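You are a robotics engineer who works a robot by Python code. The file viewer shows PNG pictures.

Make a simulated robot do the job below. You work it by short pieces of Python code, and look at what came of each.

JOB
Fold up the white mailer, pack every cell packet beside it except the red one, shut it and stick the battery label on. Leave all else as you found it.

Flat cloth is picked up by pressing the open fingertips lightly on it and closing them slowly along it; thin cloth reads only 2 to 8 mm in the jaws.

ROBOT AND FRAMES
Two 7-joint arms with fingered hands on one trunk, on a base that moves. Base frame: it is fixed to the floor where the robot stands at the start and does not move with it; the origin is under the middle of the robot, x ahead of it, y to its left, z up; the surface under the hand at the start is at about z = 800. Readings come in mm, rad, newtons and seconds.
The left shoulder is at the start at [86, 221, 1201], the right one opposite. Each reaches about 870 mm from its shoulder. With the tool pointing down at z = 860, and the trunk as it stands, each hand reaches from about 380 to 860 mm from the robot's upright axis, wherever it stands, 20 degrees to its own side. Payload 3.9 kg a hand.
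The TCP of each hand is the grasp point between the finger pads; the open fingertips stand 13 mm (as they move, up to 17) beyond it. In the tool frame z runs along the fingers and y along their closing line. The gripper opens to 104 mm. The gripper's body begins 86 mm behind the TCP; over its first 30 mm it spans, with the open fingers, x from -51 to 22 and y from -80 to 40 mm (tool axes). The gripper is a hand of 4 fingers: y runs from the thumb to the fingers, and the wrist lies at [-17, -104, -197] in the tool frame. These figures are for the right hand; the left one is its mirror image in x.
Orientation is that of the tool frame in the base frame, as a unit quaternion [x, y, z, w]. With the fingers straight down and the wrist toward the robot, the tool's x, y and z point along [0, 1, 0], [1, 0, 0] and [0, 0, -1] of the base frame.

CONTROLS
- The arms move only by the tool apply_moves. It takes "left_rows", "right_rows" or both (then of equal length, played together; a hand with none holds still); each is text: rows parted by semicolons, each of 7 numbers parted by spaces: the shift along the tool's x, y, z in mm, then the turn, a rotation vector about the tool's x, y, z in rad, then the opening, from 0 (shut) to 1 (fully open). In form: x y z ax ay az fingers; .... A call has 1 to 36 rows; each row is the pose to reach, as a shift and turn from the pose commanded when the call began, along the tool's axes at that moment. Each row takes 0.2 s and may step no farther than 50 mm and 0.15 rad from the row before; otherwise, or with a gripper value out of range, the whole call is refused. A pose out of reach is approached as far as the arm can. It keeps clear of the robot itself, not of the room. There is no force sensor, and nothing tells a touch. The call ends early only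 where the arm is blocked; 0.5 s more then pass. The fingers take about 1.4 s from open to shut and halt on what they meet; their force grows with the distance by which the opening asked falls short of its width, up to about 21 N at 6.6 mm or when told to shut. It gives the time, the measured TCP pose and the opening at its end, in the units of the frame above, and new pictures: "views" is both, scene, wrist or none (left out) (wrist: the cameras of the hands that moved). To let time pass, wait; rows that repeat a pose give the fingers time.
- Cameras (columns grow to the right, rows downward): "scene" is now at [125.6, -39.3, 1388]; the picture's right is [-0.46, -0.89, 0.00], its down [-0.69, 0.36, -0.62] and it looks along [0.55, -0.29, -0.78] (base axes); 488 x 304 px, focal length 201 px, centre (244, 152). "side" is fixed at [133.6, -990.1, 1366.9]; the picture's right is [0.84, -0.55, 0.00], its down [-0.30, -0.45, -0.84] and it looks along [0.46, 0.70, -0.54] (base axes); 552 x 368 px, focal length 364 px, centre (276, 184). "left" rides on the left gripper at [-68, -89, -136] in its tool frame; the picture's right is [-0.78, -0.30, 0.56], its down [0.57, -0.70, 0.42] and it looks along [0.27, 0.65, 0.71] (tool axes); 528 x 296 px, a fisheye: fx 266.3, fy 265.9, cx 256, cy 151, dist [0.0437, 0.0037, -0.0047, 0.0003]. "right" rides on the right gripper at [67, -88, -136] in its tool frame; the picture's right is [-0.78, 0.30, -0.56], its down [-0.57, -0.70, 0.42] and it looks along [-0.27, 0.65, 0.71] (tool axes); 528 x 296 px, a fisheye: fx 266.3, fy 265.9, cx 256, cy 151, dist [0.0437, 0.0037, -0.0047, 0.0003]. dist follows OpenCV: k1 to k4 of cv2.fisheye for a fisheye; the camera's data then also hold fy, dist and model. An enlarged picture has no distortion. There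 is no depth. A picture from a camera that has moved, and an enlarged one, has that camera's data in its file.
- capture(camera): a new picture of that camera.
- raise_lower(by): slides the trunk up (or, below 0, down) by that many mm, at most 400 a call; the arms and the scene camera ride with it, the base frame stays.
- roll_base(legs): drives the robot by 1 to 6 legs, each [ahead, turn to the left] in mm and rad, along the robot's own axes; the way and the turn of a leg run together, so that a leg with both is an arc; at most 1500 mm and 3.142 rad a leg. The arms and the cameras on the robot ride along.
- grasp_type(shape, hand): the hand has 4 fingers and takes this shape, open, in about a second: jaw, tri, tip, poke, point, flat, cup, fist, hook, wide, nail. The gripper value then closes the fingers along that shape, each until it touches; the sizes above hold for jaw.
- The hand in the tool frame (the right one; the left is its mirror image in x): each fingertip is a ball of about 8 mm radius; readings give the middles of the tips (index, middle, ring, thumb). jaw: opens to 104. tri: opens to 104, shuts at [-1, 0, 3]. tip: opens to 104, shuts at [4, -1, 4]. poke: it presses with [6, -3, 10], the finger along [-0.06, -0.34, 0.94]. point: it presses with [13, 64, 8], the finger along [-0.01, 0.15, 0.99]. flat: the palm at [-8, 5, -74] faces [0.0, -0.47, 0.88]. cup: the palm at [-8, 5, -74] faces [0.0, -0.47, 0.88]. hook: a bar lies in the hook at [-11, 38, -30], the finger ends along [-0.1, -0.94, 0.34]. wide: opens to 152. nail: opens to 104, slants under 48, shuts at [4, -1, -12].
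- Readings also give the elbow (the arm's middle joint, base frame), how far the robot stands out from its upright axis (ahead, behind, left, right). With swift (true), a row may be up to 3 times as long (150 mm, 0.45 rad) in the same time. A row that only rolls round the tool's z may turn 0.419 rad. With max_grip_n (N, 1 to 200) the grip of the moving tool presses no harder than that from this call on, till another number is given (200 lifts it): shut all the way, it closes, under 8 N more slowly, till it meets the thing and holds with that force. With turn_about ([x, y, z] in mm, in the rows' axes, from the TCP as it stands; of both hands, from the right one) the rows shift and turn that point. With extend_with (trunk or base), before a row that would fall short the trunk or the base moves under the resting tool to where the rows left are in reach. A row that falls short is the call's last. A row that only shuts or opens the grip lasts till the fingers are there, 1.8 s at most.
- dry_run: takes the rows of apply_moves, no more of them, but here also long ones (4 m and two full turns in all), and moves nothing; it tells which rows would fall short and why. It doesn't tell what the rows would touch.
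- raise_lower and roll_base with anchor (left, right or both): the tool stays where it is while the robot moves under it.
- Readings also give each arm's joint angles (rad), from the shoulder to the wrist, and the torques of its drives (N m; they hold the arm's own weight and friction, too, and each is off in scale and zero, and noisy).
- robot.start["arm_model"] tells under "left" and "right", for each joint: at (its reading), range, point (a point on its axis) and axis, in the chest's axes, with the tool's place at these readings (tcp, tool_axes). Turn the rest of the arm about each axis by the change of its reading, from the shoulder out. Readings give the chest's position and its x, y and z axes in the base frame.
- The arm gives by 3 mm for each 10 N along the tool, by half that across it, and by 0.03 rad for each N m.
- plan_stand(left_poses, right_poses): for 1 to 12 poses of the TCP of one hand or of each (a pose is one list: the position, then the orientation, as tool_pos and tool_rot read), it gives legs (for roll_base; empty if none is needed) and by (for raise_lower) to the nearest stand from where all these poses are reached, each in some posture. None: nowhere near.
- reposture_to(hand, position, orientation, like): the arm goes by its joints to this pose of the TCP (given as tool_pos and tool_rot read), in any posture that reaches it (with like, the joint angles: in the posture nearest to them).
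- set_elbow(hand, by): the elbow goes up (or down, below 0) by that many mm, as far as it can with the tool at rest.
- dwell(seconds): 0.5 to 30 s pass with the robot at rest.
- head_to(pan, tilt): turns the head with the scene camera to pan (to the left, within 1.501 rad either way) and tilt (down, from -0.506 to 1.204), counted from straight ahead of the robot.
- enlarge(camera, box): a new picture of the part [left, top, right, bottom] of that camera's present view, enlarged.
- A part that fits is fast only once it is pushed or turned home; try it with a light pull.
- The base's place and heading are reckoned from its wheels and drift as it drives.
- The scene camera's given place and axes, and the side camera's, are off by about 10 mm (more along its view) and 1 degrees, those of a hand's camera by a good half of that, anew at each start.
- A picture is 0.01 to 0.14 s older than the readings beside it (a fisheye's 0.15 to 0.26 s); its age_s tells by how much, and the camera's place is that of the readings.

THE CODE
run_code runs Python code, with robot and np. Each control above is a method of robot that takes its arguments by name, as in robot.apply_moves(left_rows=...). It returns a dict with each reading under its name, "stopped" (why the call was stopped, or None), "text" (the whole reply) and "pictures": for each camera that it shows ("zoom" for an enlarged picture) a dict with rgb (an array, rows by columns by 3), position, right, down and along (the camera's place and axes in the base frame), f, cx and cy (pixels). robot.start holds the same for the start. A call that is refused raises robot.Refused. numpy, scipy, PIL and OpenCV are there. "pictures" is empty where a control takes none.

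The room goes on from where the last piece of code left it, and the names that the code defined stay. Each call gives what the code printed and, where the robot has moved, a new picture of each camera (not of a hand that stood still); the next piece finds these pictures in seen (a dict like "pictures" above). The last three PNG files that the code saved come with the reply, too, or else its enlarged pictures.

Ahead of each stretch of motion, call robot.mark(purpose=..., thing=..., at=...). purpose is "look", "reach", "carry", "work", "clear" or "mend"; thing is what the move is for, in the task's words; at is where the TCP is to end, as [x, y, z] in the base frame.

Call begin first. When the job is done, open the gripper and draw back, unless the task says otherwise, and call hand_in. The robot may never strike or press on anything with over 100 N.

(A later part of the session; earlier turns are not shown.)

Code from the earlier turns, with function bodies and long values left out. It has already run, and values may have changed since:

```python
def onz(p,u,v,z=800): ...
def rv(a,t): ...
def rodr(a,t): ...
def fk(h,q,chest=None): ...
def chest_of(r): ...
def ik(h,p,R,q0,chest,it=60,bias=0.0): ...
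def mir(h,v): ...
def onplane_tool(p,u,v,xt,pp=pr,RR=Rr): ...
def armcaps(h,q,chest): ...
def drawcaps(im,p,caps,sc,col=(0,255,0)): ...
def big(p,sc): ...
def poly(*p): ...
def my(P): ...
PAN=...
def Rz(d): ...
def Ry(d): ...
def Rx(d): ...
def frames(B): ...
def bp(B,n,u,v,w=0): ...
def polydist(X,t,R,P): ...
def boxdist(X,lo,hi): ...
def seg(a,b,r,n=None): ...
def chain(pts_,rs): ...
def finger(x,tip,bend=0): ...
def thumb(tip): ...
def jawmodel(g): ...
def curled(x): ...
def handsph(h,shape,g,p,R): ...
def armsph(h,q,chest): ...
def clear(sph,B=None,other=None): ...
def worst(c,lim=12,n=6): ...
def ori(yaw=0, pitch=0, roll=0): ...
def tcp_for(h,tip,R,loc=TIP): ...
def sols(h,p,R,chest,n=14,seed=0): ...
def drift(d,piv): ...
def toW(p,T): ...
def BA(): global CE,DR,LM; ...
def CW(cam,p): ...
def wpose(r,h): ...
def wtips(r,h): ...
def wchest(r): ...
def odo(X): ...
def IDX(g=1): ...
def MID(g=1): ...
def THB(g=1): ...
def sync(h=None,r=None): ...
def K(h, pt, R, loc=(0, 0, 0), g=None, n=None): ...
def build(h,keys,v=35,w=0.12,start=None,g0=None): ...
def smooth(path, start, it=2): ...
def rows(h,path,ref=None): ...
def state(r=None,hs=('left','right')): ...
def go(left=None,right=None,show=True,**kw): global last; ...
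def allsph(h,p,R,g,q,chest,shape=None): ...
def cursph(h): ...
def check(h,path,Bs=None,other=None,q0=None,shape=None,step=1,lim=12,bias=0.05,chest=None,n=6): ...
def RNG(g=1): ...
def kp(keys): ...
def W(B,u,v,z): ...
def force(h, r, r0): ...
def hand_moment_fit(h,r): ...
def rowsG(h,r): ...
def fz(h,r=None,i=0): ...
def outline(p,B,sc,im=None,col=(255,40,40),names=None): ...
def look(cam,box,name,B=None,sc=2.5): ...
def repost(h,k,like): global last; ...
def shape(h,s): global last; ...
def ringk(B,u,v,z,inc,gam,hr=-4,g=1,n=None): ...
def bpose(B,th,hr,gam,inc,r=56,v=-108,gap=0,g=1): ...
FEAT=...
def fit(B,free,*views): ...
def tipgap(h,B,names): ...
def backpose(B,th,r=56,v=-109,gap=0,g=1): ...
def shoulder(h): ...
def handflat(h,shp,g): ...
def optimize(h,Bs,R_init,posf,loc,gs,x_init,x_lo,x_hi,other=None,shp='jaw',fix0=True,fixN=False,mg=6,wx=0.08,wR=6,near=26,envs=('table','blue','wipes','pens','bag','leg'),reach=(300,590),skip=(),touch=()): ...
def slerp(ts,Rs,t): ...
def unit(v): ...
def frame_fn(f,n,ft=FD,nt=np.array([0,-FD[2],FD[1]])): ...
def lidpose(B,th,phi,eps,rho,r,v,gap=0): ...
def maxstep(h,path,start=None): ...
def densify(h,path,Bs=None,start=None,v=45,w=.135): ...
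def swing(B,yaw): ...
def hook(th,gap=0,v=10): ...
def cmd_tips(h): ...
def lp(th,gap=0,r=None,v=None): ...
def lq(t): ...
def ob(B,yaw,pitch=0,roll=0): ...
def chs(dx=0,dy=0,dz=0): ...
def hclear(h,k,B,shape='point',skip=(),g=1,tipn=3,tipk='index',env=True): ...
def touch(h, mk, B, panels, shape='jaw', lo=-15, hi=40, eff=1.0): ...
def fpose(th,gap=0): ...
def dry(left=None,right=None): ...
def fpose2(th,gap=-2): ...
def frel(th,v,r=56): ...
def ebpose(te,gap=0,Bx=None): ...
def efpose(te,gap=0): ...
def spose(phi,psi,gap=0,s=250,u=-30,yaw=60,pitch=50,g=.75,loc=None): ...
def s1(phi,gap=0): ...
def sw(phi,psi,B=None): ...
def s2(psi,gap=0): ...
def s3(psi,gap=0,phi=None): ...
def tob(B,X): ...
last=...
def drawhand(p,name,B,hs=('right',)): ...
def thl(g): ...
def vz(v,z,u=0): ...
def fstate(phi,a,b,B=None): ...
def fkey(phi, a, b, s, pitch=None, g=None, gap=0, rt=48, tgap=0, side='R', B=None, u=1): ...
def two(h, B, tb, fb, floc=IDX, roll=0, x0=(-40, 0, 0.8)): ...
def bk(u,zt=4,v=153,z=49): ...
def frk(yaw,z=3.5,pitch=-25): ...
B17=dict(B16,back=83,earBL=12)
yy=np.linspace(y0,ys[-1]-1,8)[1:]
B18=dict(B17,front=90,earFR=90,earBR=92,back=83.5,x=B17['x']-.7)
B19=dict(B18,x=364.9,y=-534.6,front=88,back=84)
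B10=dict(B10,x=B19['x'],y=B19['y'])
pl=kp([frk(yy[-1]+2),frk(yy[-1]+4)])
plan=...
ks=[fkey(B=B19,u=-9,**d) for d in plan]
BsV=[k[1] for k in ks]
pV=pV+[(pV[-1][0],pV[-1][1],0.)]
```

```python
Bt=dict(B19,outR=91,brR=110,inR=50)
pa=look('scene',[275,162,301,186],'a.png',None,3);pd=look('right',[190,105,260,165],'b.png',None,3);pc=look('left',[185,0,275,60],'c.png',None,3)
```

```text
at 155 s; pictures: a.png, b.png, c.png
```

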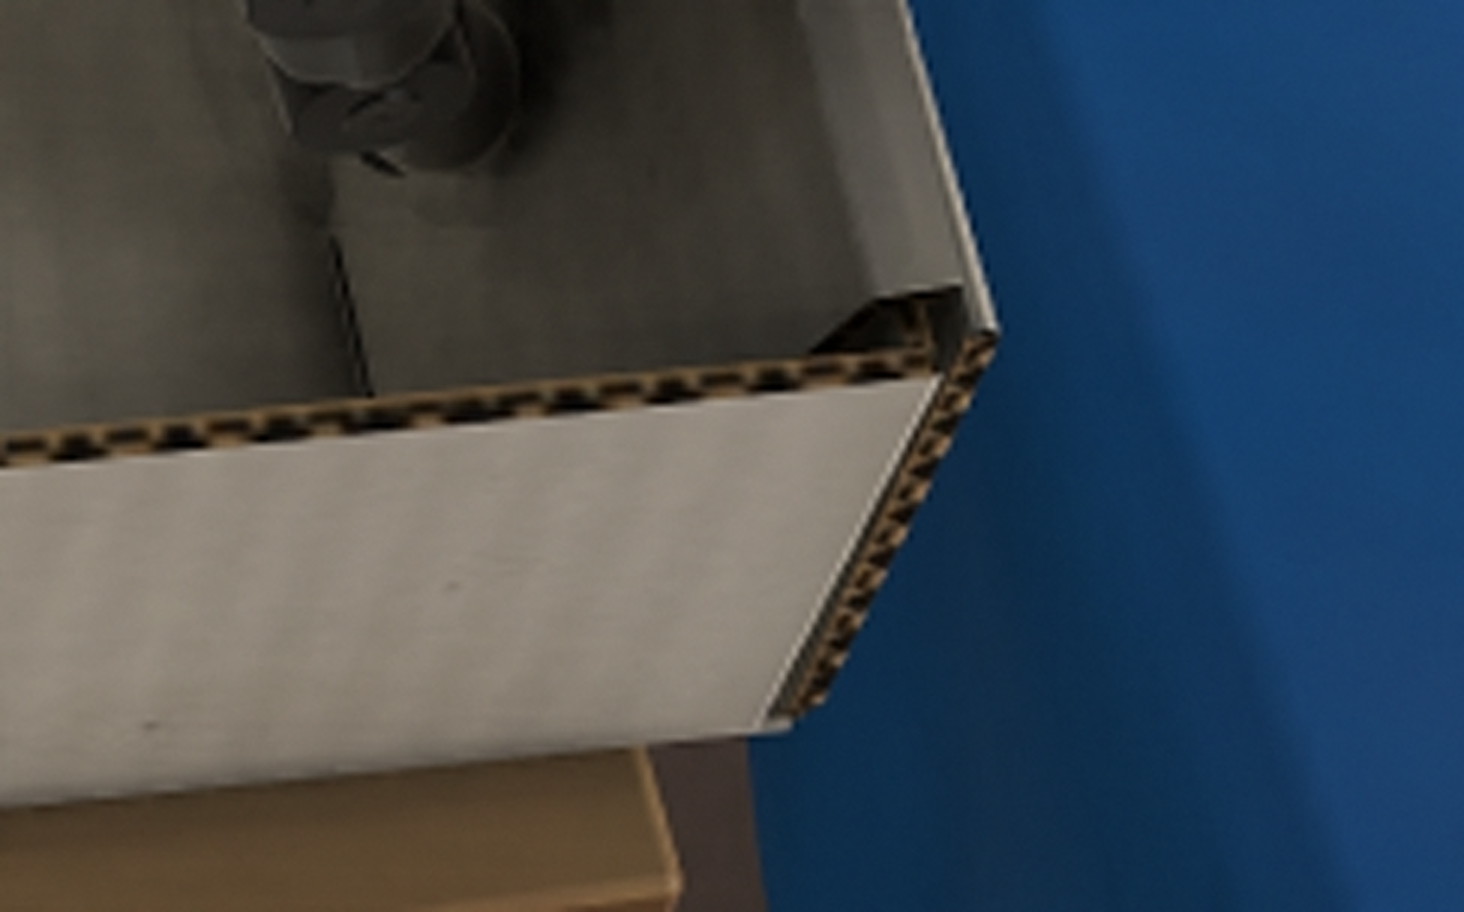

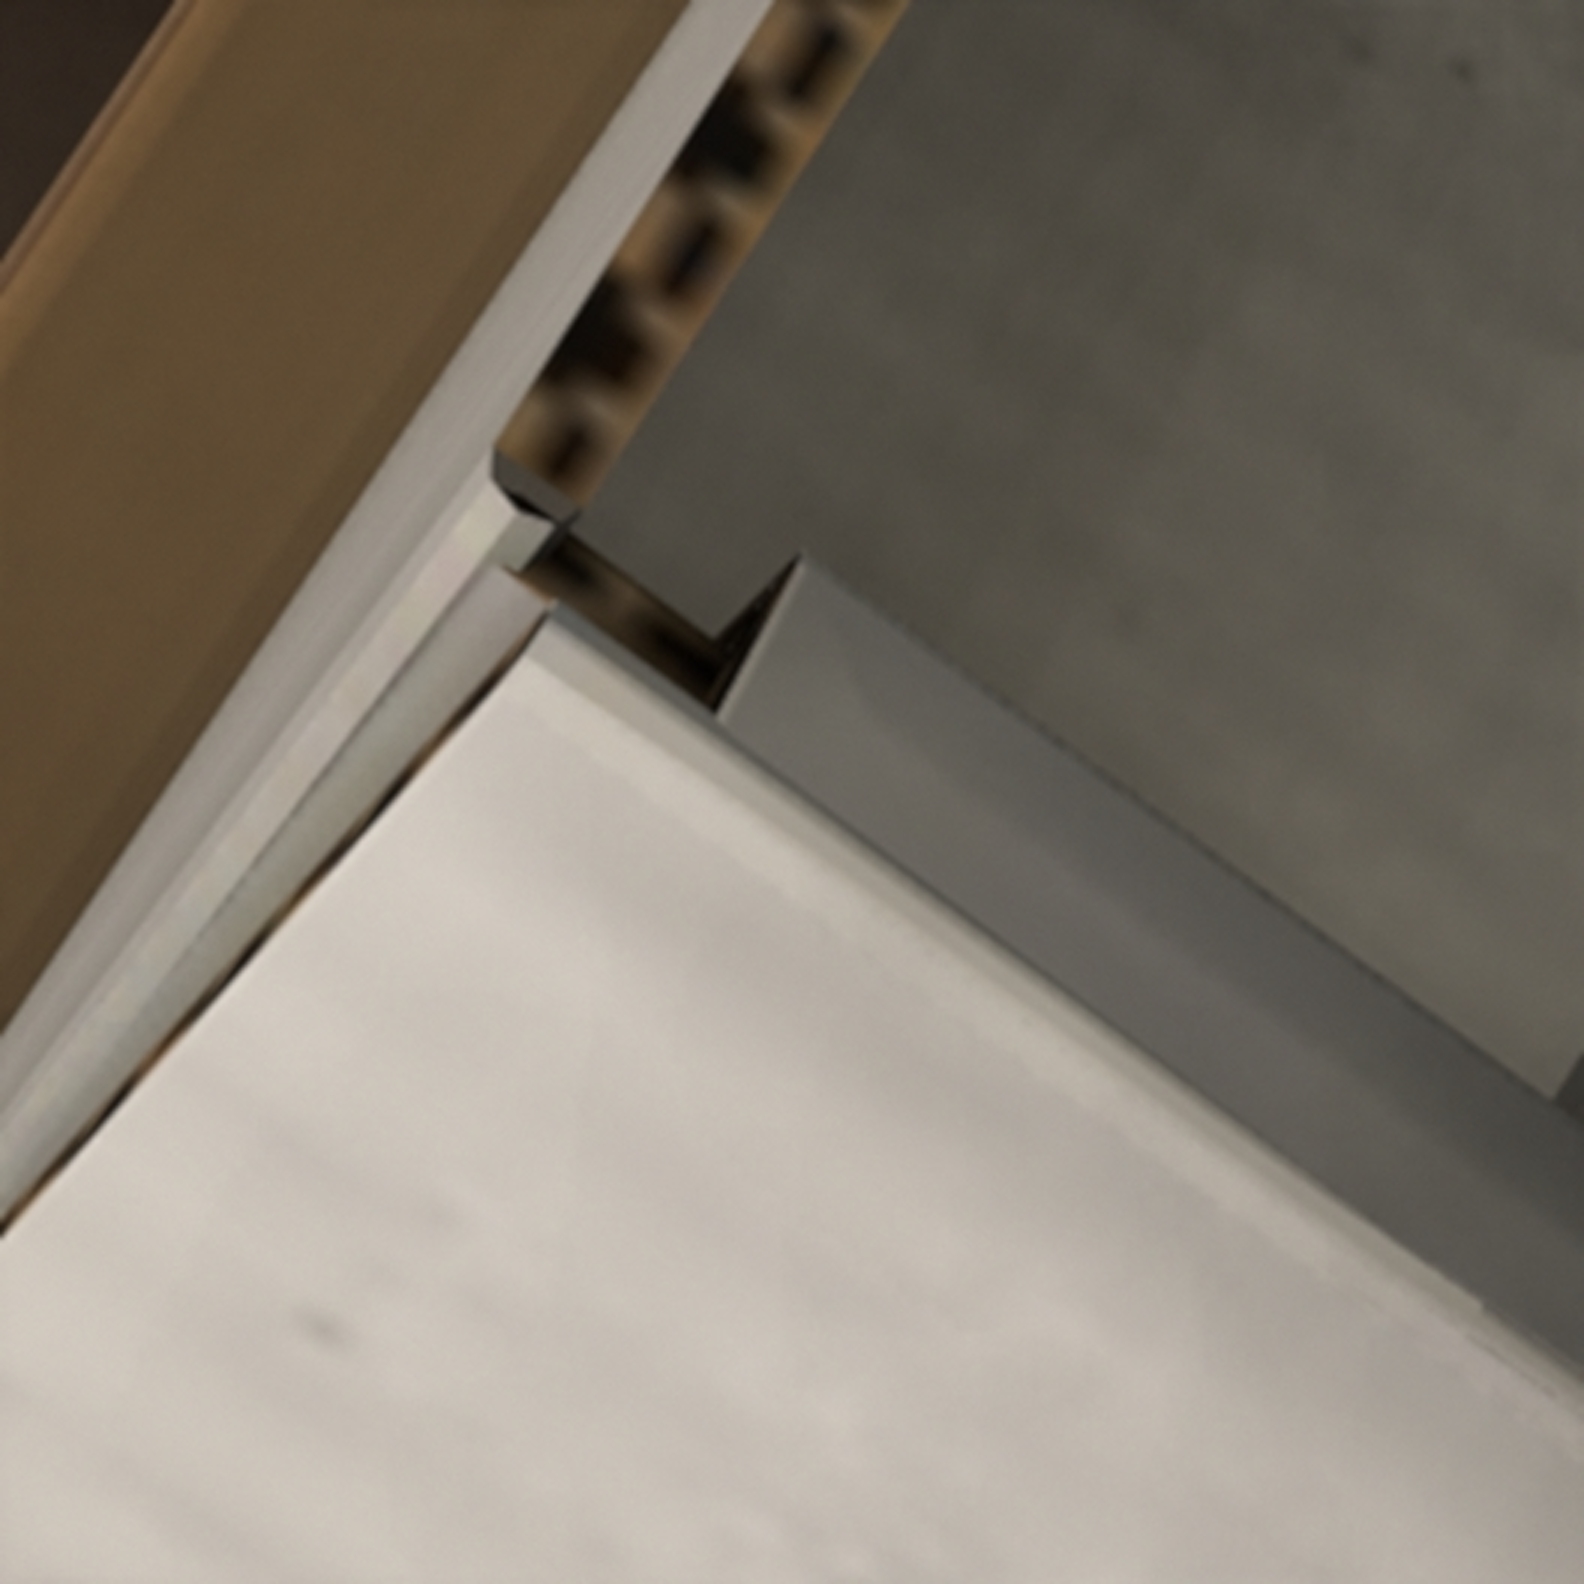

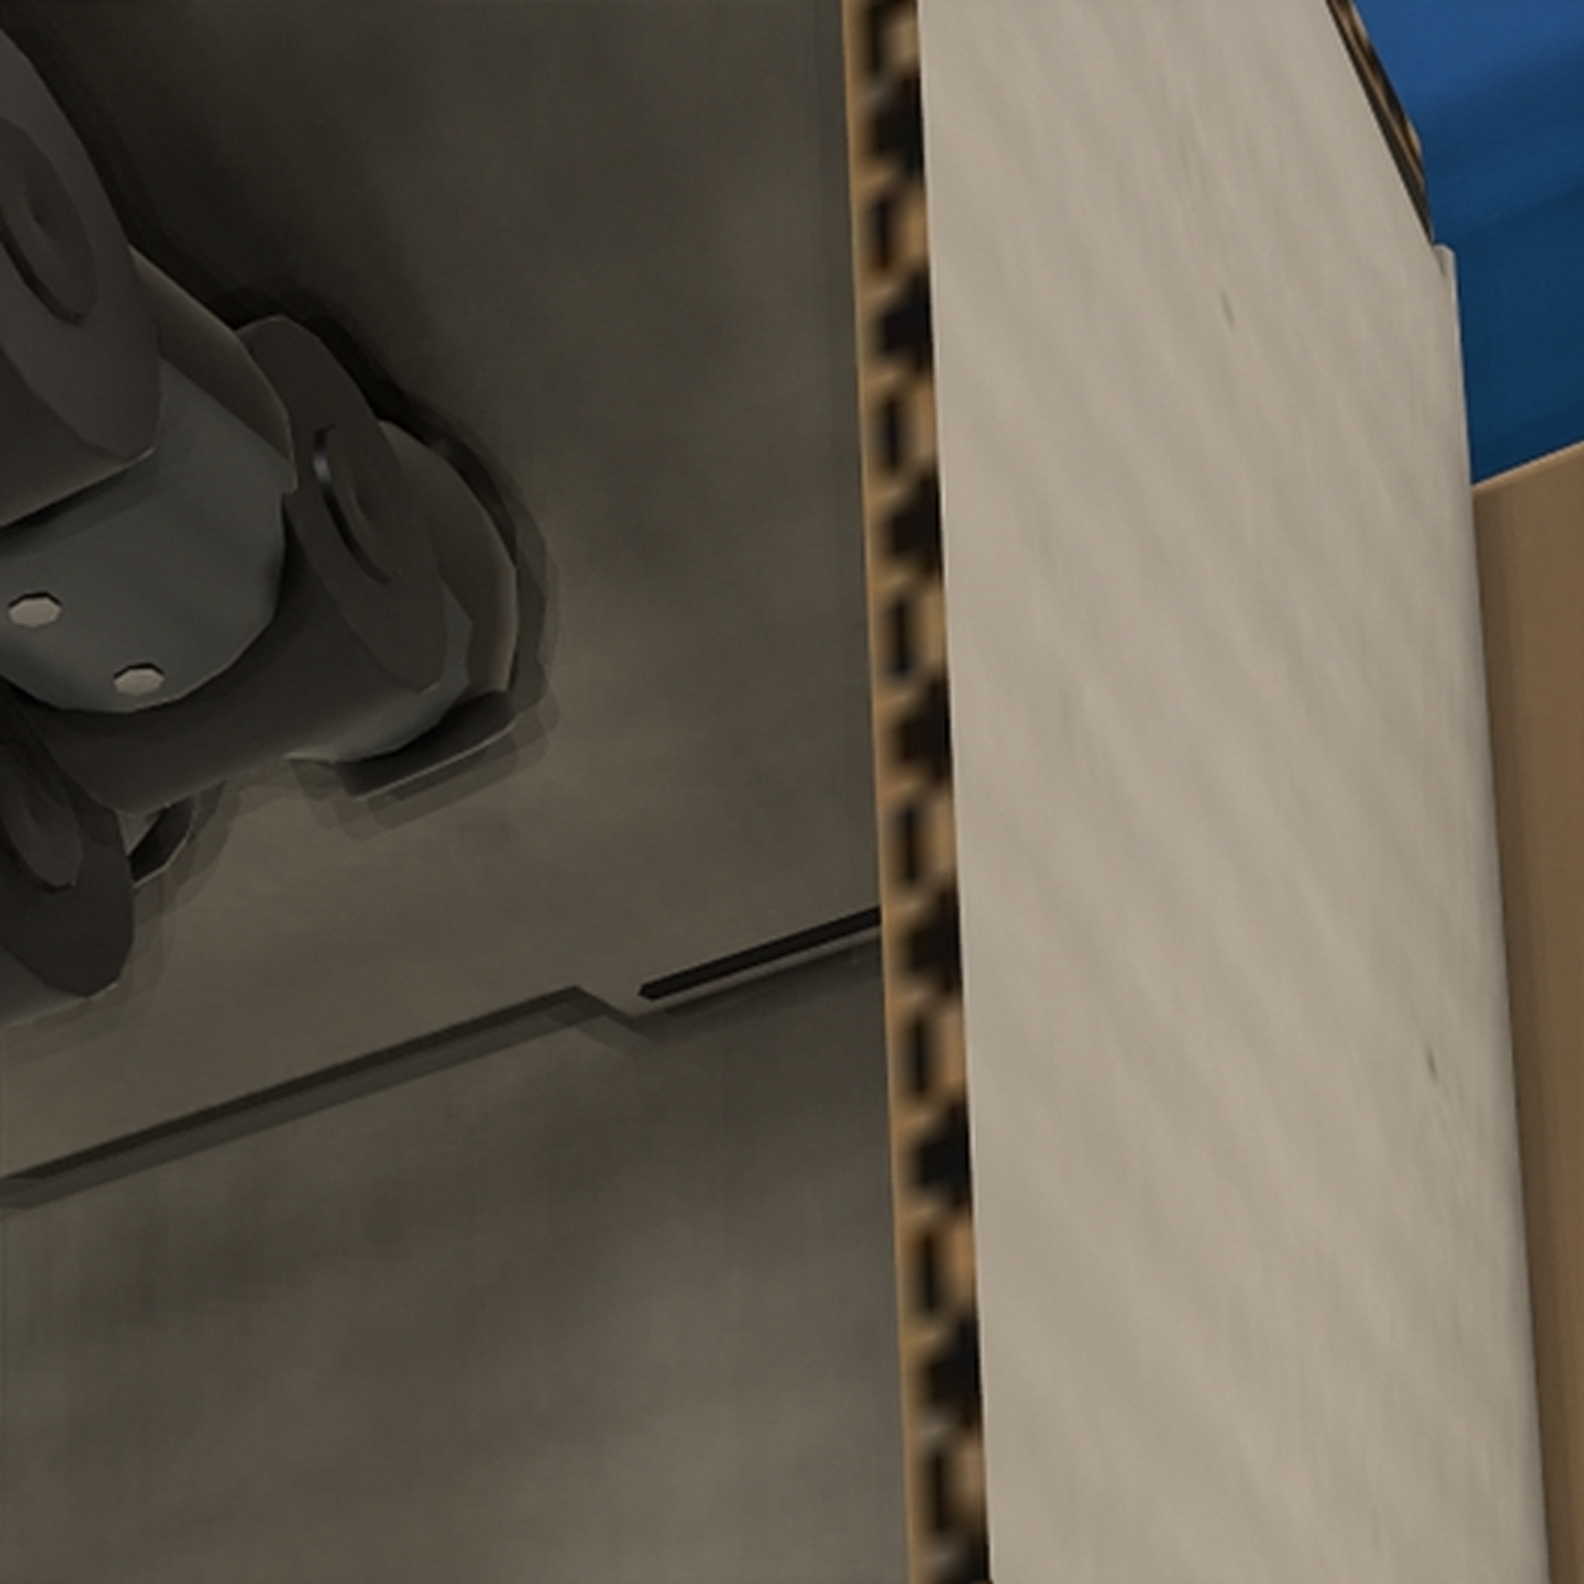

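```python
import inspect
print({k:v[:3] for k,v in PAN.items()})
look('side',[190,190,330,330],'a.png',None,3)
look('left',[60,0,300,150],'b.png',None,3)
look('scene',[200,90,330,190],'c.png',None,3)
state()
```

```text
{'base': (None, None, None), 'front': ('base', (-75.3, 0), (-1, 0)), 'back': ('base', (75.3, 0), (1, 0)), 'lid': ('back', (146.5, 0), (1, 0)), 'tuck': ('lid', (294, 0), (1, 0)), 'earFL': ('front', (0, 114.5), (0, 1)), 'earBL': ('back', (0, 114.5), (0, 1)), 'dustL': ('lid', (0, 103.5), (0, 1)), 'outL': ('base', (0, 118.3), (0, 1)), 'brL': ('outL', (0, 189.5), (0, 1)), 'inL': ('brL', (0, 195.5), (0, 1)), 'earFR': ('front', (0, -114.5), (0, -1)), 'earBR': ('back', (0, -114.5), (0, -1)), 'dustR': ('lid', (0, -103.5), (0, -1)), 'outR': ('base', (0, -118.3), (0, -1)), 'brR': ('outR', (0, -189.5), (0, -1)), 'inR': ('brR', (0, -195.5), (0, -1))}
left tcp [ 298.1 -459.9  835.3] err [-1.4 -4.2  7.2] rot err [-2.1 -0.7  0.2] w 81.8 q [ 0.76  0.6  -1.18  2.09  0.84 -1.46  0.37] el [209.8, -98.6, 1026.5] 
   tips [[306.9, -507.2, 811.0], [326.0, -493.0, 813.7], [343.5, -481.1, 817.4], [278.5, -418.7, 852.0]] loc [[-12.2, 52.3, 4.4], [11.1, 46.9, 3.6], [32.0, 42.4, 1.4], [-0.1, -48.6, 2.3]] tau [7.14, 2.18, 1.84, 1.94, 0.16, -1.28, 0.03]
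right tcp [ 336.7 -642.5  835.6] err [-1.1  5.5  2.1] rot err [ 0.1 -0.2  0.1] w 22.4 q [ 0.19  1.18 -0.47  2.12  1.63 -1.09 -0.92] el [42.4, -910.9, 1079.3] 
   tips [[329.6, -623.0, 832.2], [349.7, -624.3, 833.5], [369.4, -625.6, 836.3], [336.1, -656.0, 833.6]] loc [[8.2, 19.0, 3.8], [-11.9, 18.9, 2.6], [-31.7, 18.8, -0.2], [-0.3, -13.6, 1.7]] tau [5.68, 9.77, 5.56, 1.91, -1.04, -0.26, -0.06]
chest z 1193.9 clock 155.3 stopped None
at 155 s; pictures: a.png, b.png, c.png
```

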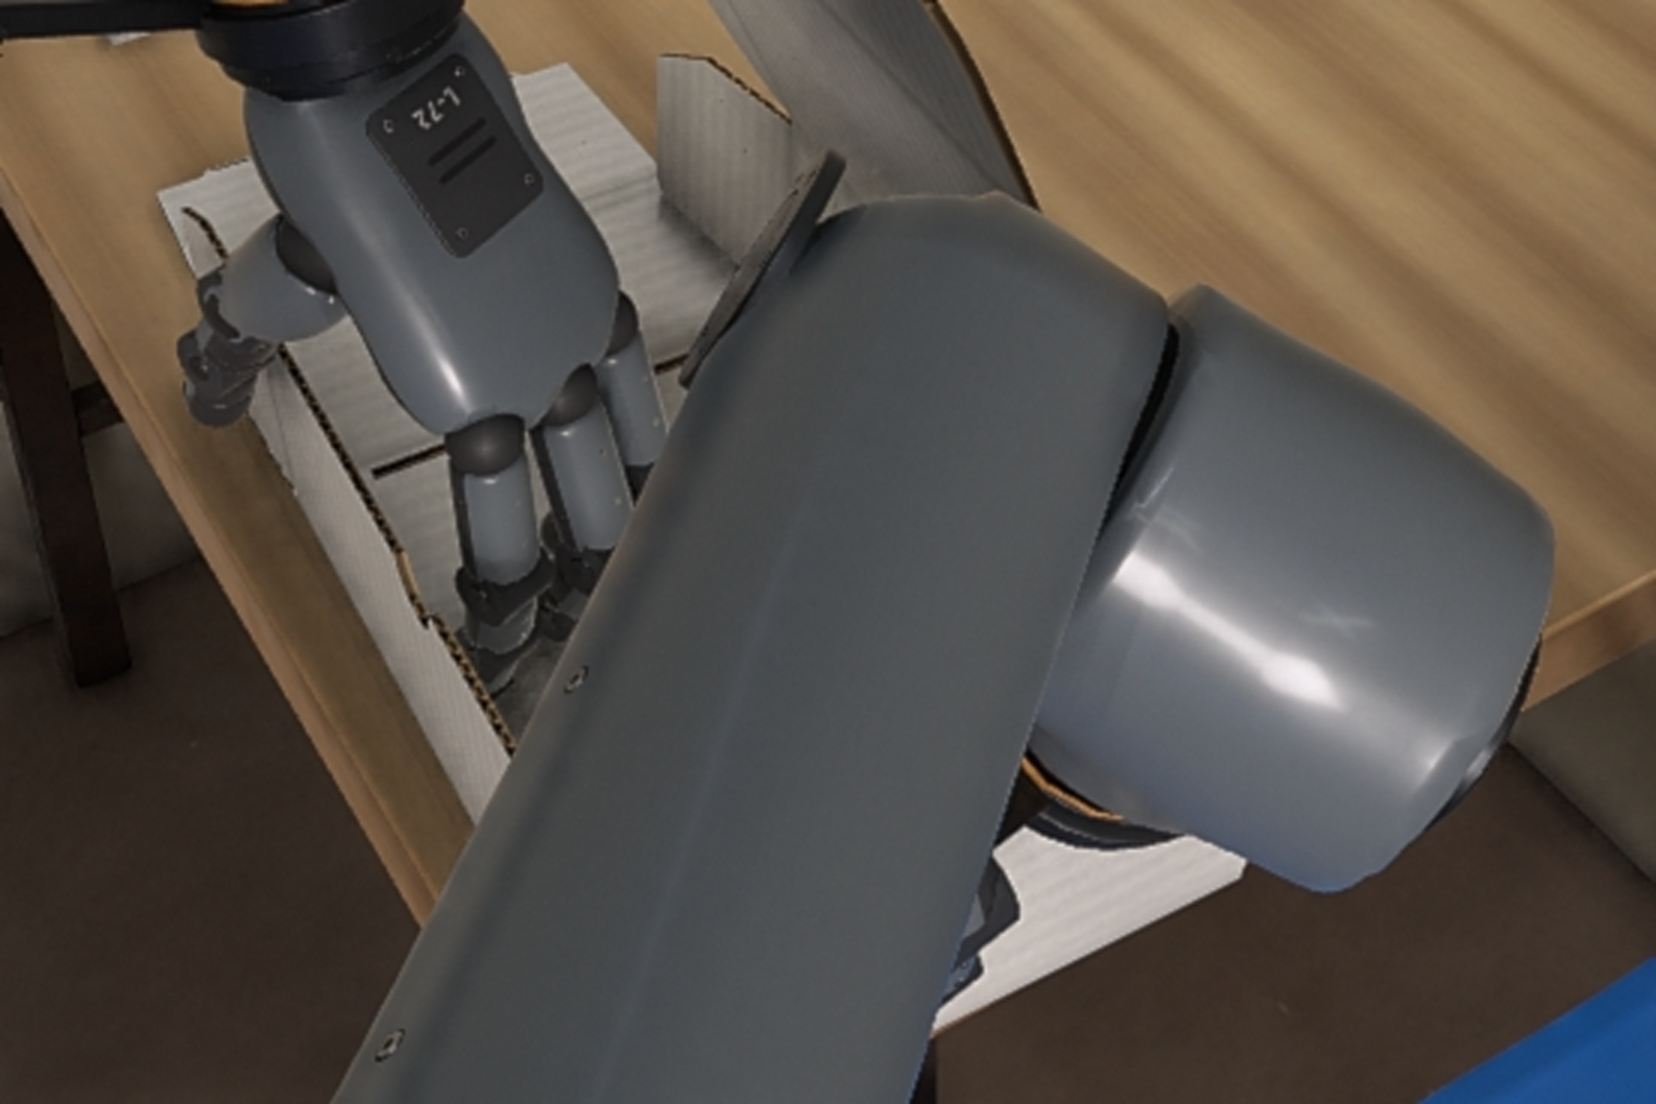

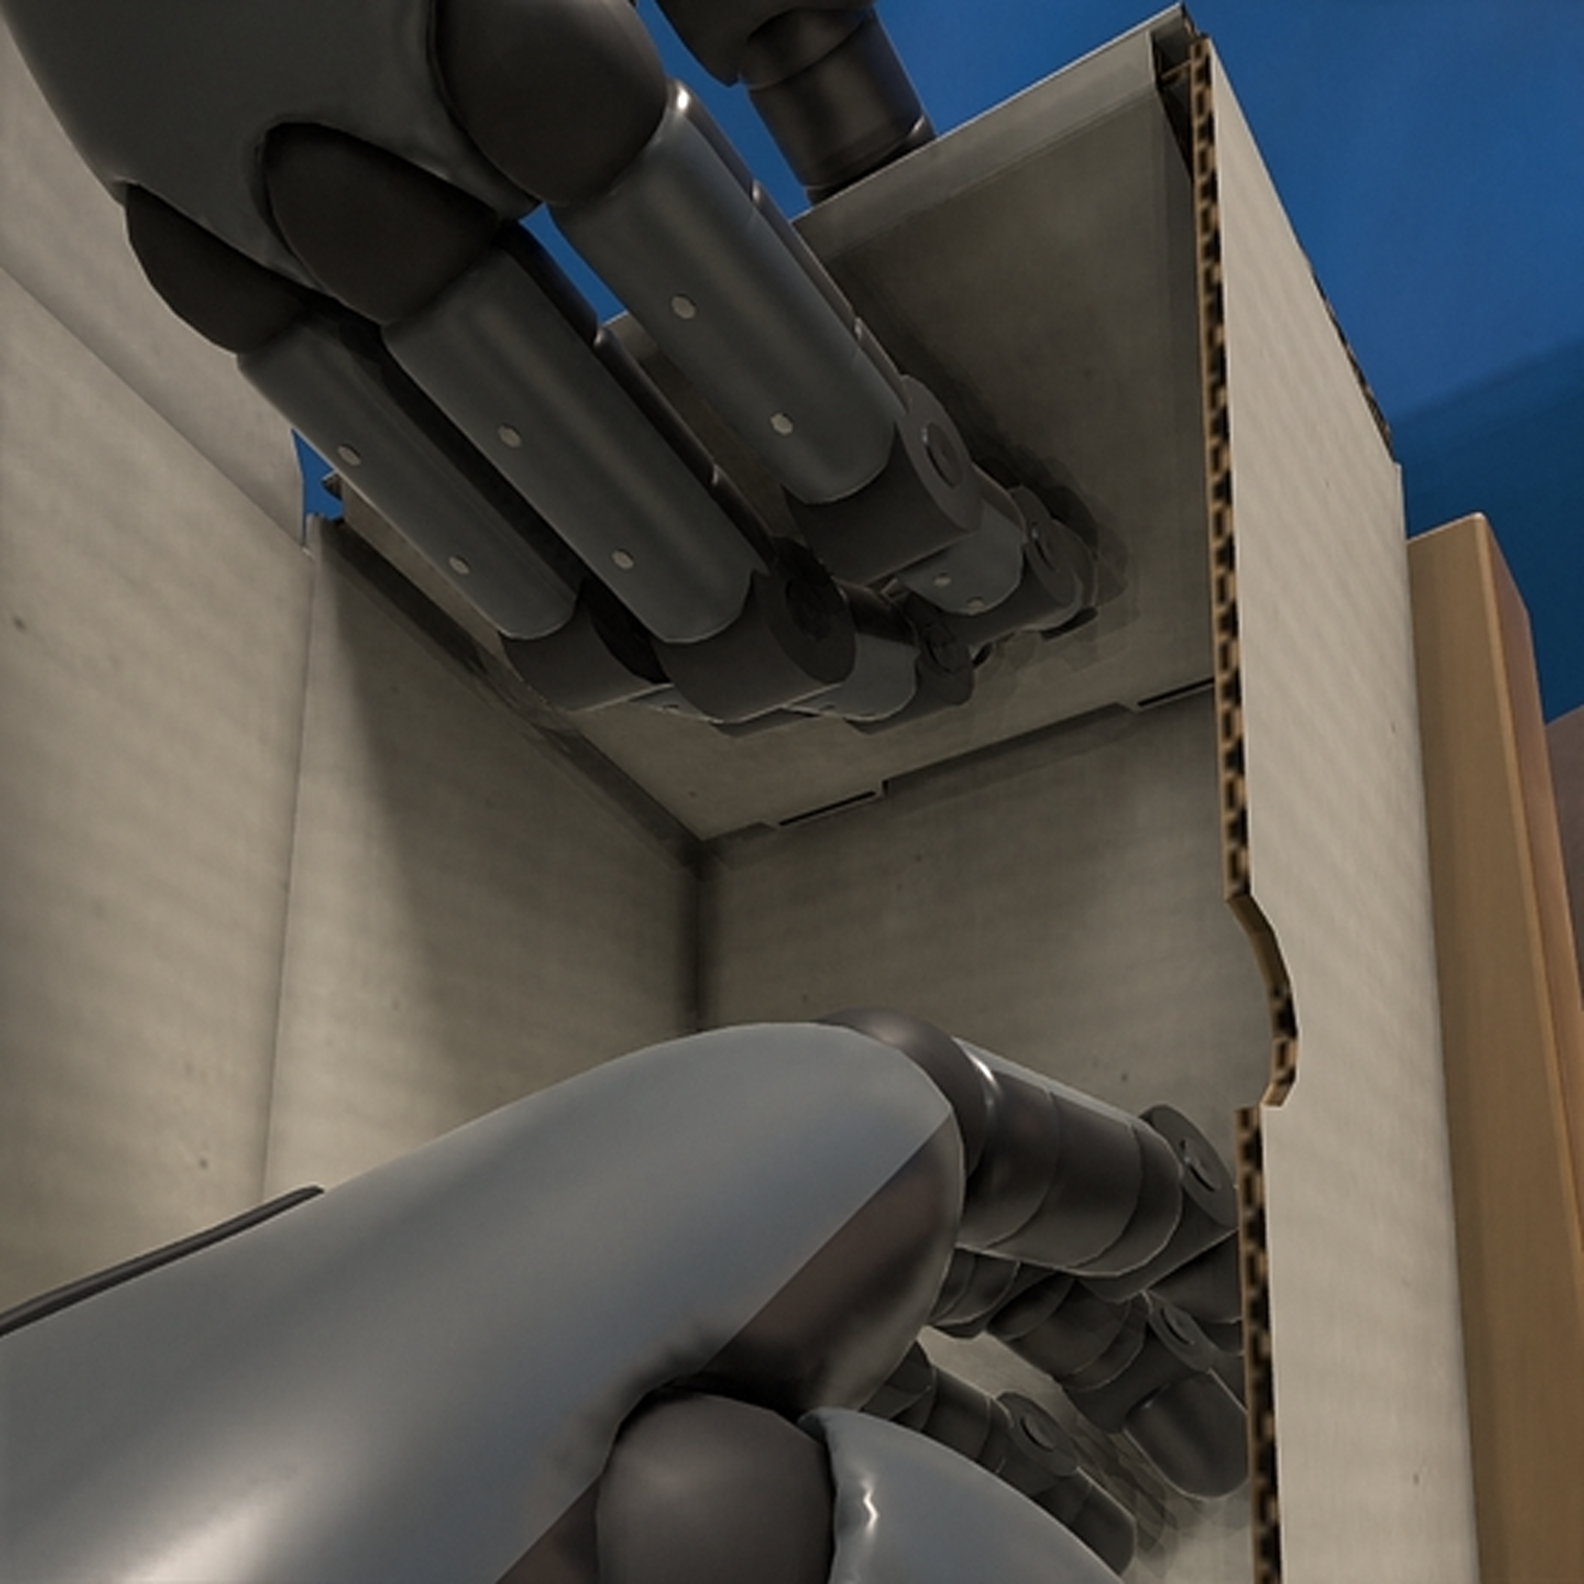

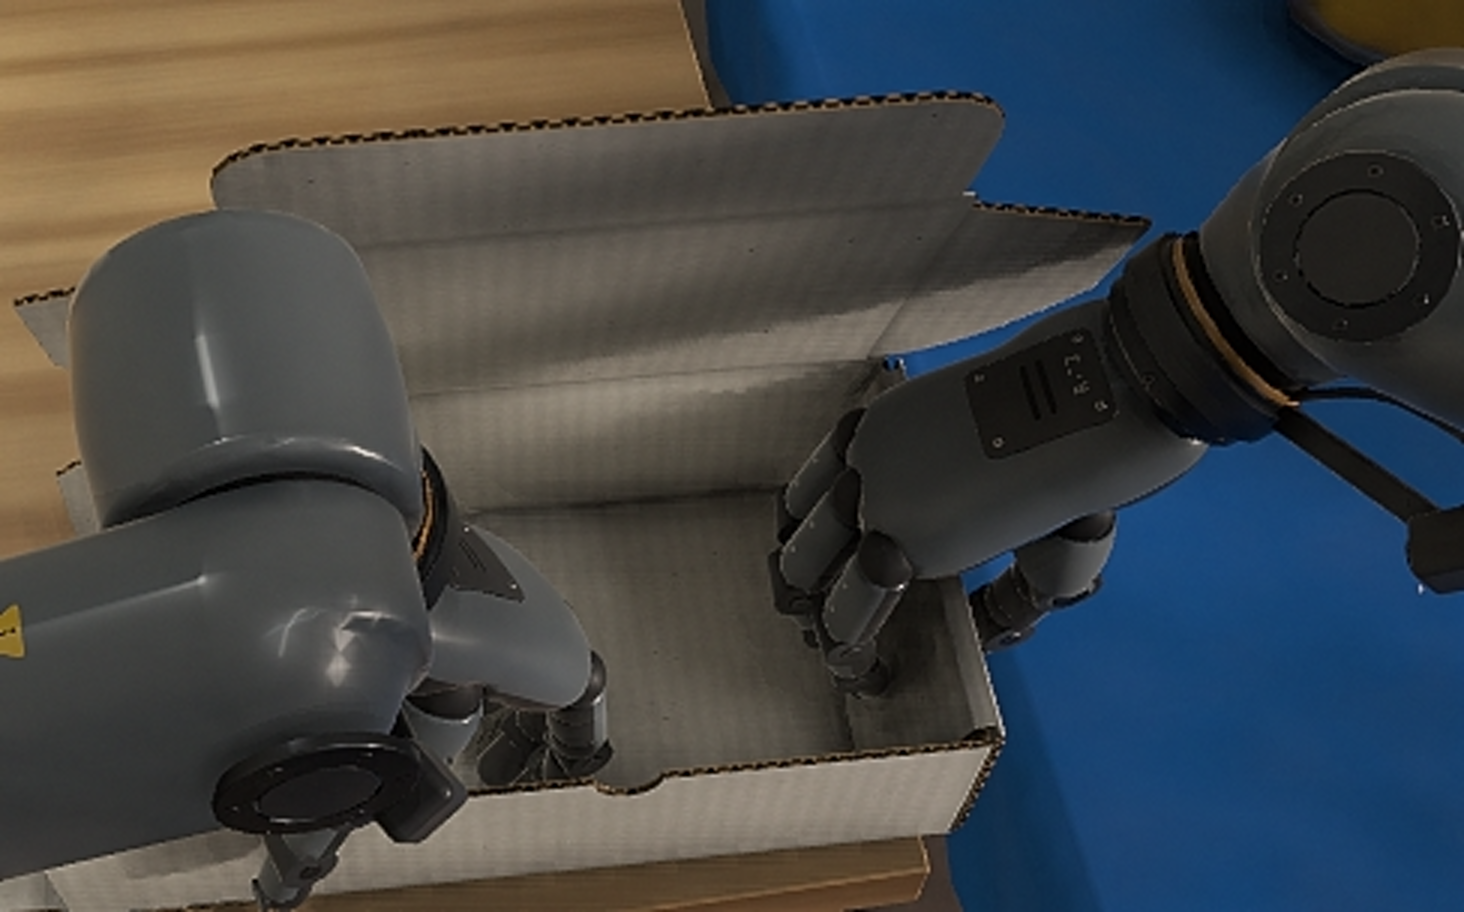

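```python
pa=look('left',[165,55,225,100],'a.png',None,2.5)
pb=look('left',[195,0,255,45],'b.png',None,2.5)
print(pa['rgb'].shape,pa['position'],pa['f'])
```

```text
(528, 528, 3) [ 234.45 -473.17  986.69] 1969.7
at 155 s; pictures: a.png, b.png
```

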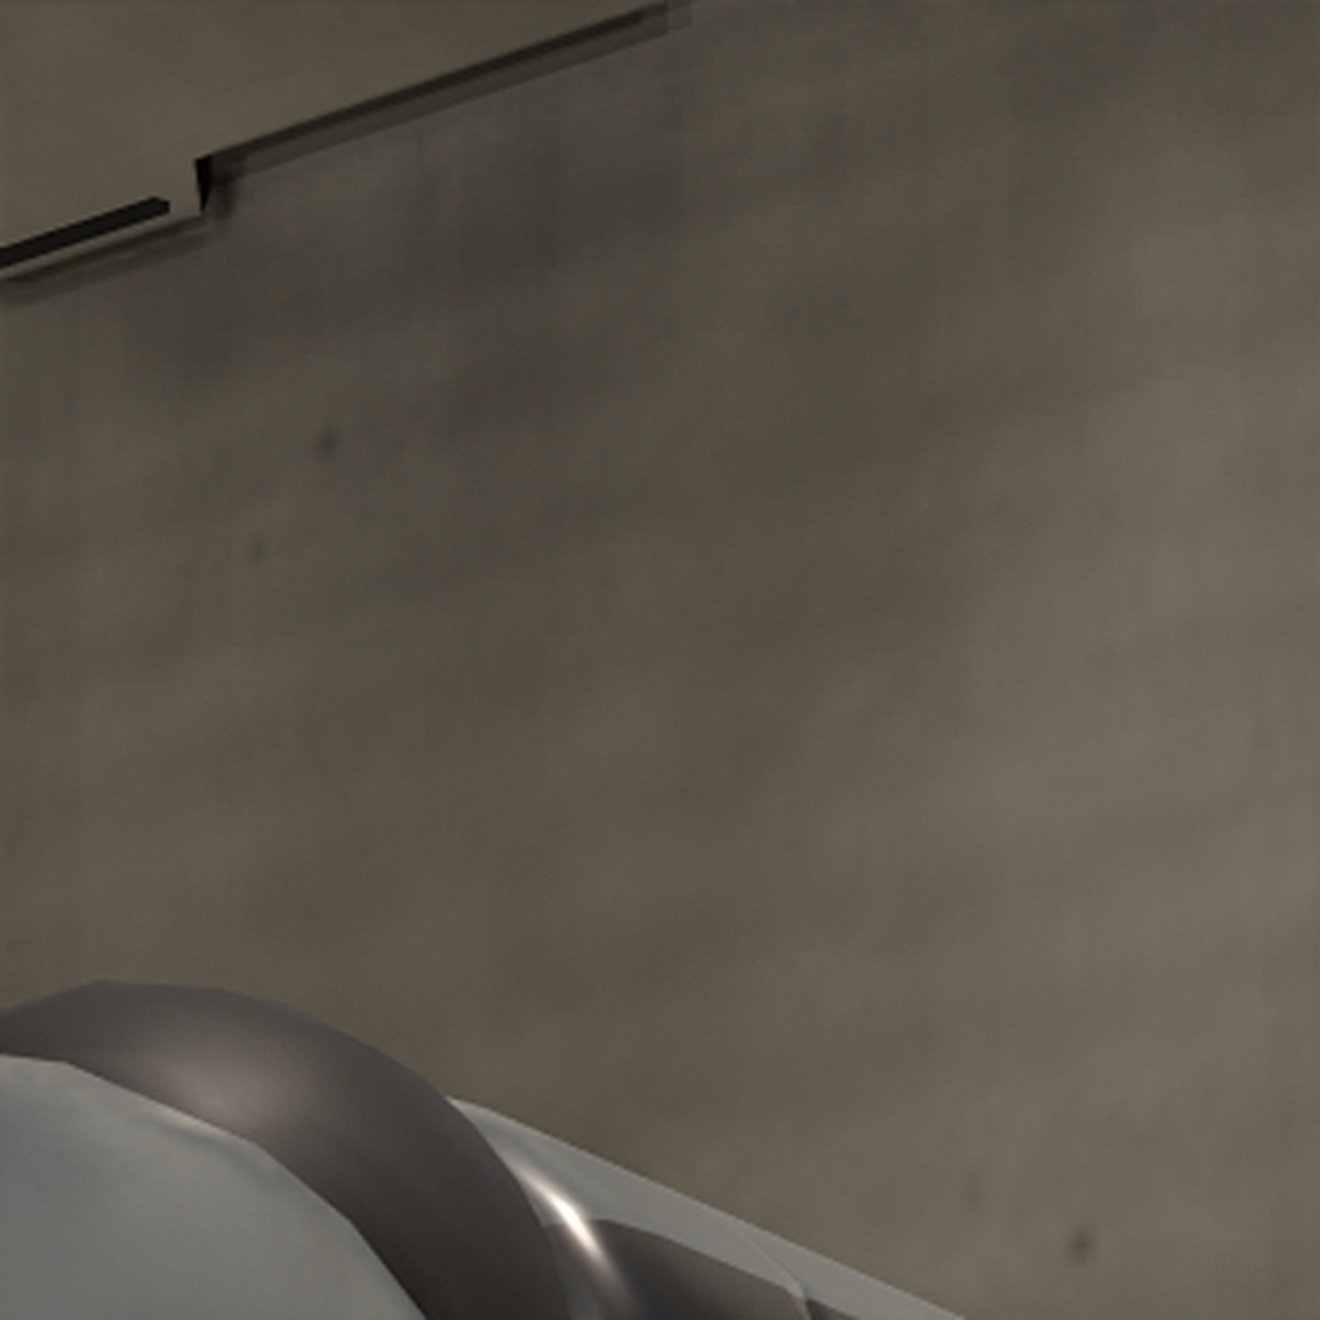

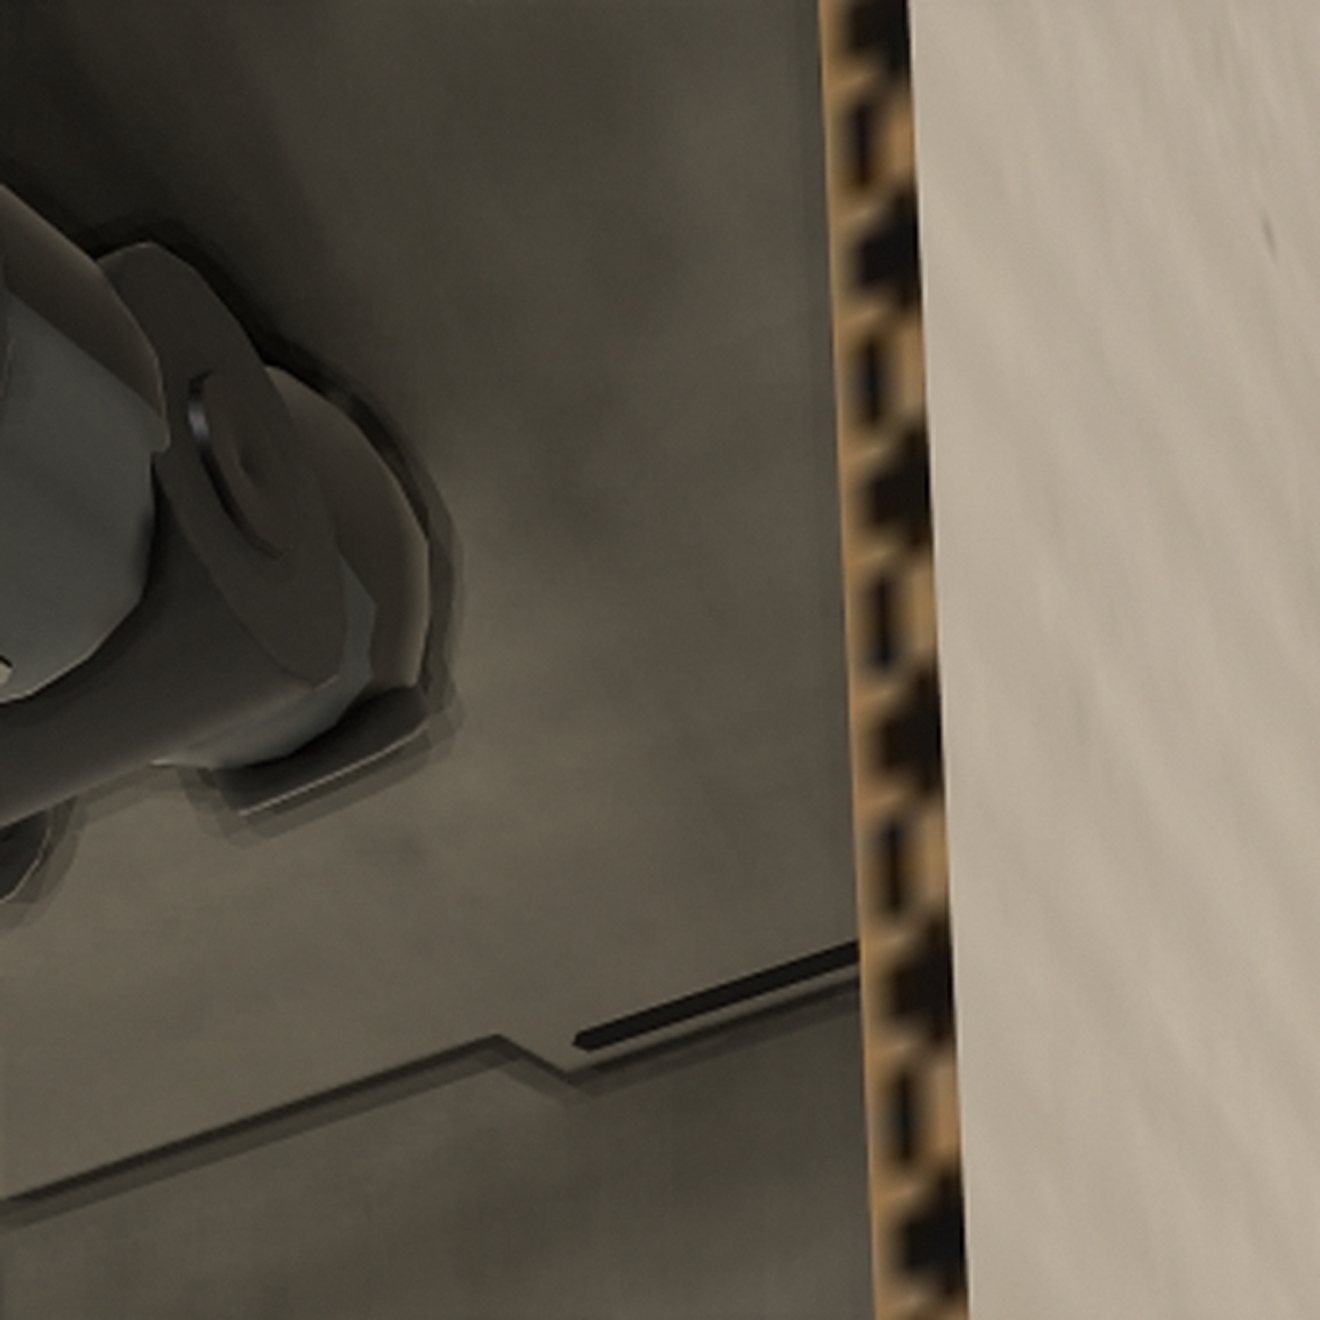

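```python
for nm,p,px in (('a tip',pa,(203,213)),('a root',pa,(197,158)),('a bar',pa,(165,205)),('b root',pb,(497,1035)),('b tip',pb,(567,1072)),('b bar',pb,(577,1042))):
    print(nm,[tob(B19,onz(p,px[0]/2.5,px[1]/2.5,z)).round(1).tolist() for z in (802.9,806,810)])
pc=look('left',[60,0,300,150],'b.png',dict(B19,outR=91,brR=90,inR=72),3)
print(FEAT.keys())
print(PAN['inR'][3],PAN['brR'][3],PAN['outR'][3],PAN['earFR'][3])
```

```text
a tip [[30.4, -89.2, 2.9], [27.6, -86.8, 6.0], [24.0, -83.7, 10.0]]
a root [[30.8, -92.4, 2.9], [28.0, -89.9, 6.0], [24.4, -86.8, 10.0]]
a bar [[32.9, -90.3, 2.9], [30.0, -87.9, 6.0], [26.4, -84.8, 10.0]]
b root [[-20.9, -92.5, 2.9], [-22.8, -90.1, 6.0], [-25.3, -86.9, 10.0]]
b tip [[-24.7, -89.4, 2.9], [-26.5, -87.0, 6.0], [-28.9, -83.9, 10.0]]
b bar [[-25.3, -90.8, 2.9], [-27.1, -88.4, 6.0], [-29.5, -85.2, 10.0]]
dict_keys(['slotLF0', 'slotLF1', 'slotLB0', 'slotLB1', 'slotRF0', 'slotRF1', 'slotRB0', 'slotRB1', 'inLF', 'inLB', 'inRF', 'inRB', 'outLF', 'outLB', 'outRF', 'outRB', 'earBL', 'earBR', 'earFL', 'earFR', 'earBL2', 'earBR2', 'earFL2', 'earFR2', 'dustL', 'dustR', 'dustL2', 'dustR2', 'lidL', 'lidR', 'frontL', 'frontR', 'backL', 'backR', 'notchL', 'notchR', 'baseFL', 'baseFR', 'baseBL', 'baseBR', 'tuckL', 'tuckR', 'inRF0', 'inRB0', 'earBRlow', 'earFRlow', 'earBLlow', 'earFLlow'])
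[[ -70.  -265.5]
 [  70.  -265.5]
 [  73.  -195.5]
 [ -73.  -195.5]] [[ -73.  -195.5]
 [  73.  -195.5]
 [  73.  -189.5]
 [ -73.  -189.5]] [[ -77.  -189.5]
 [  77.  -189.5]
 [  77.  -118.3]
 [ -77.  -118.3]] [[-140.  -164. ]
 [-127.  -186.5]
 [ -77.7 -186.5]
 [ -77.7 -114.5]
 [-143.  -114.5]]
at 155 s; pictures: b.png
```

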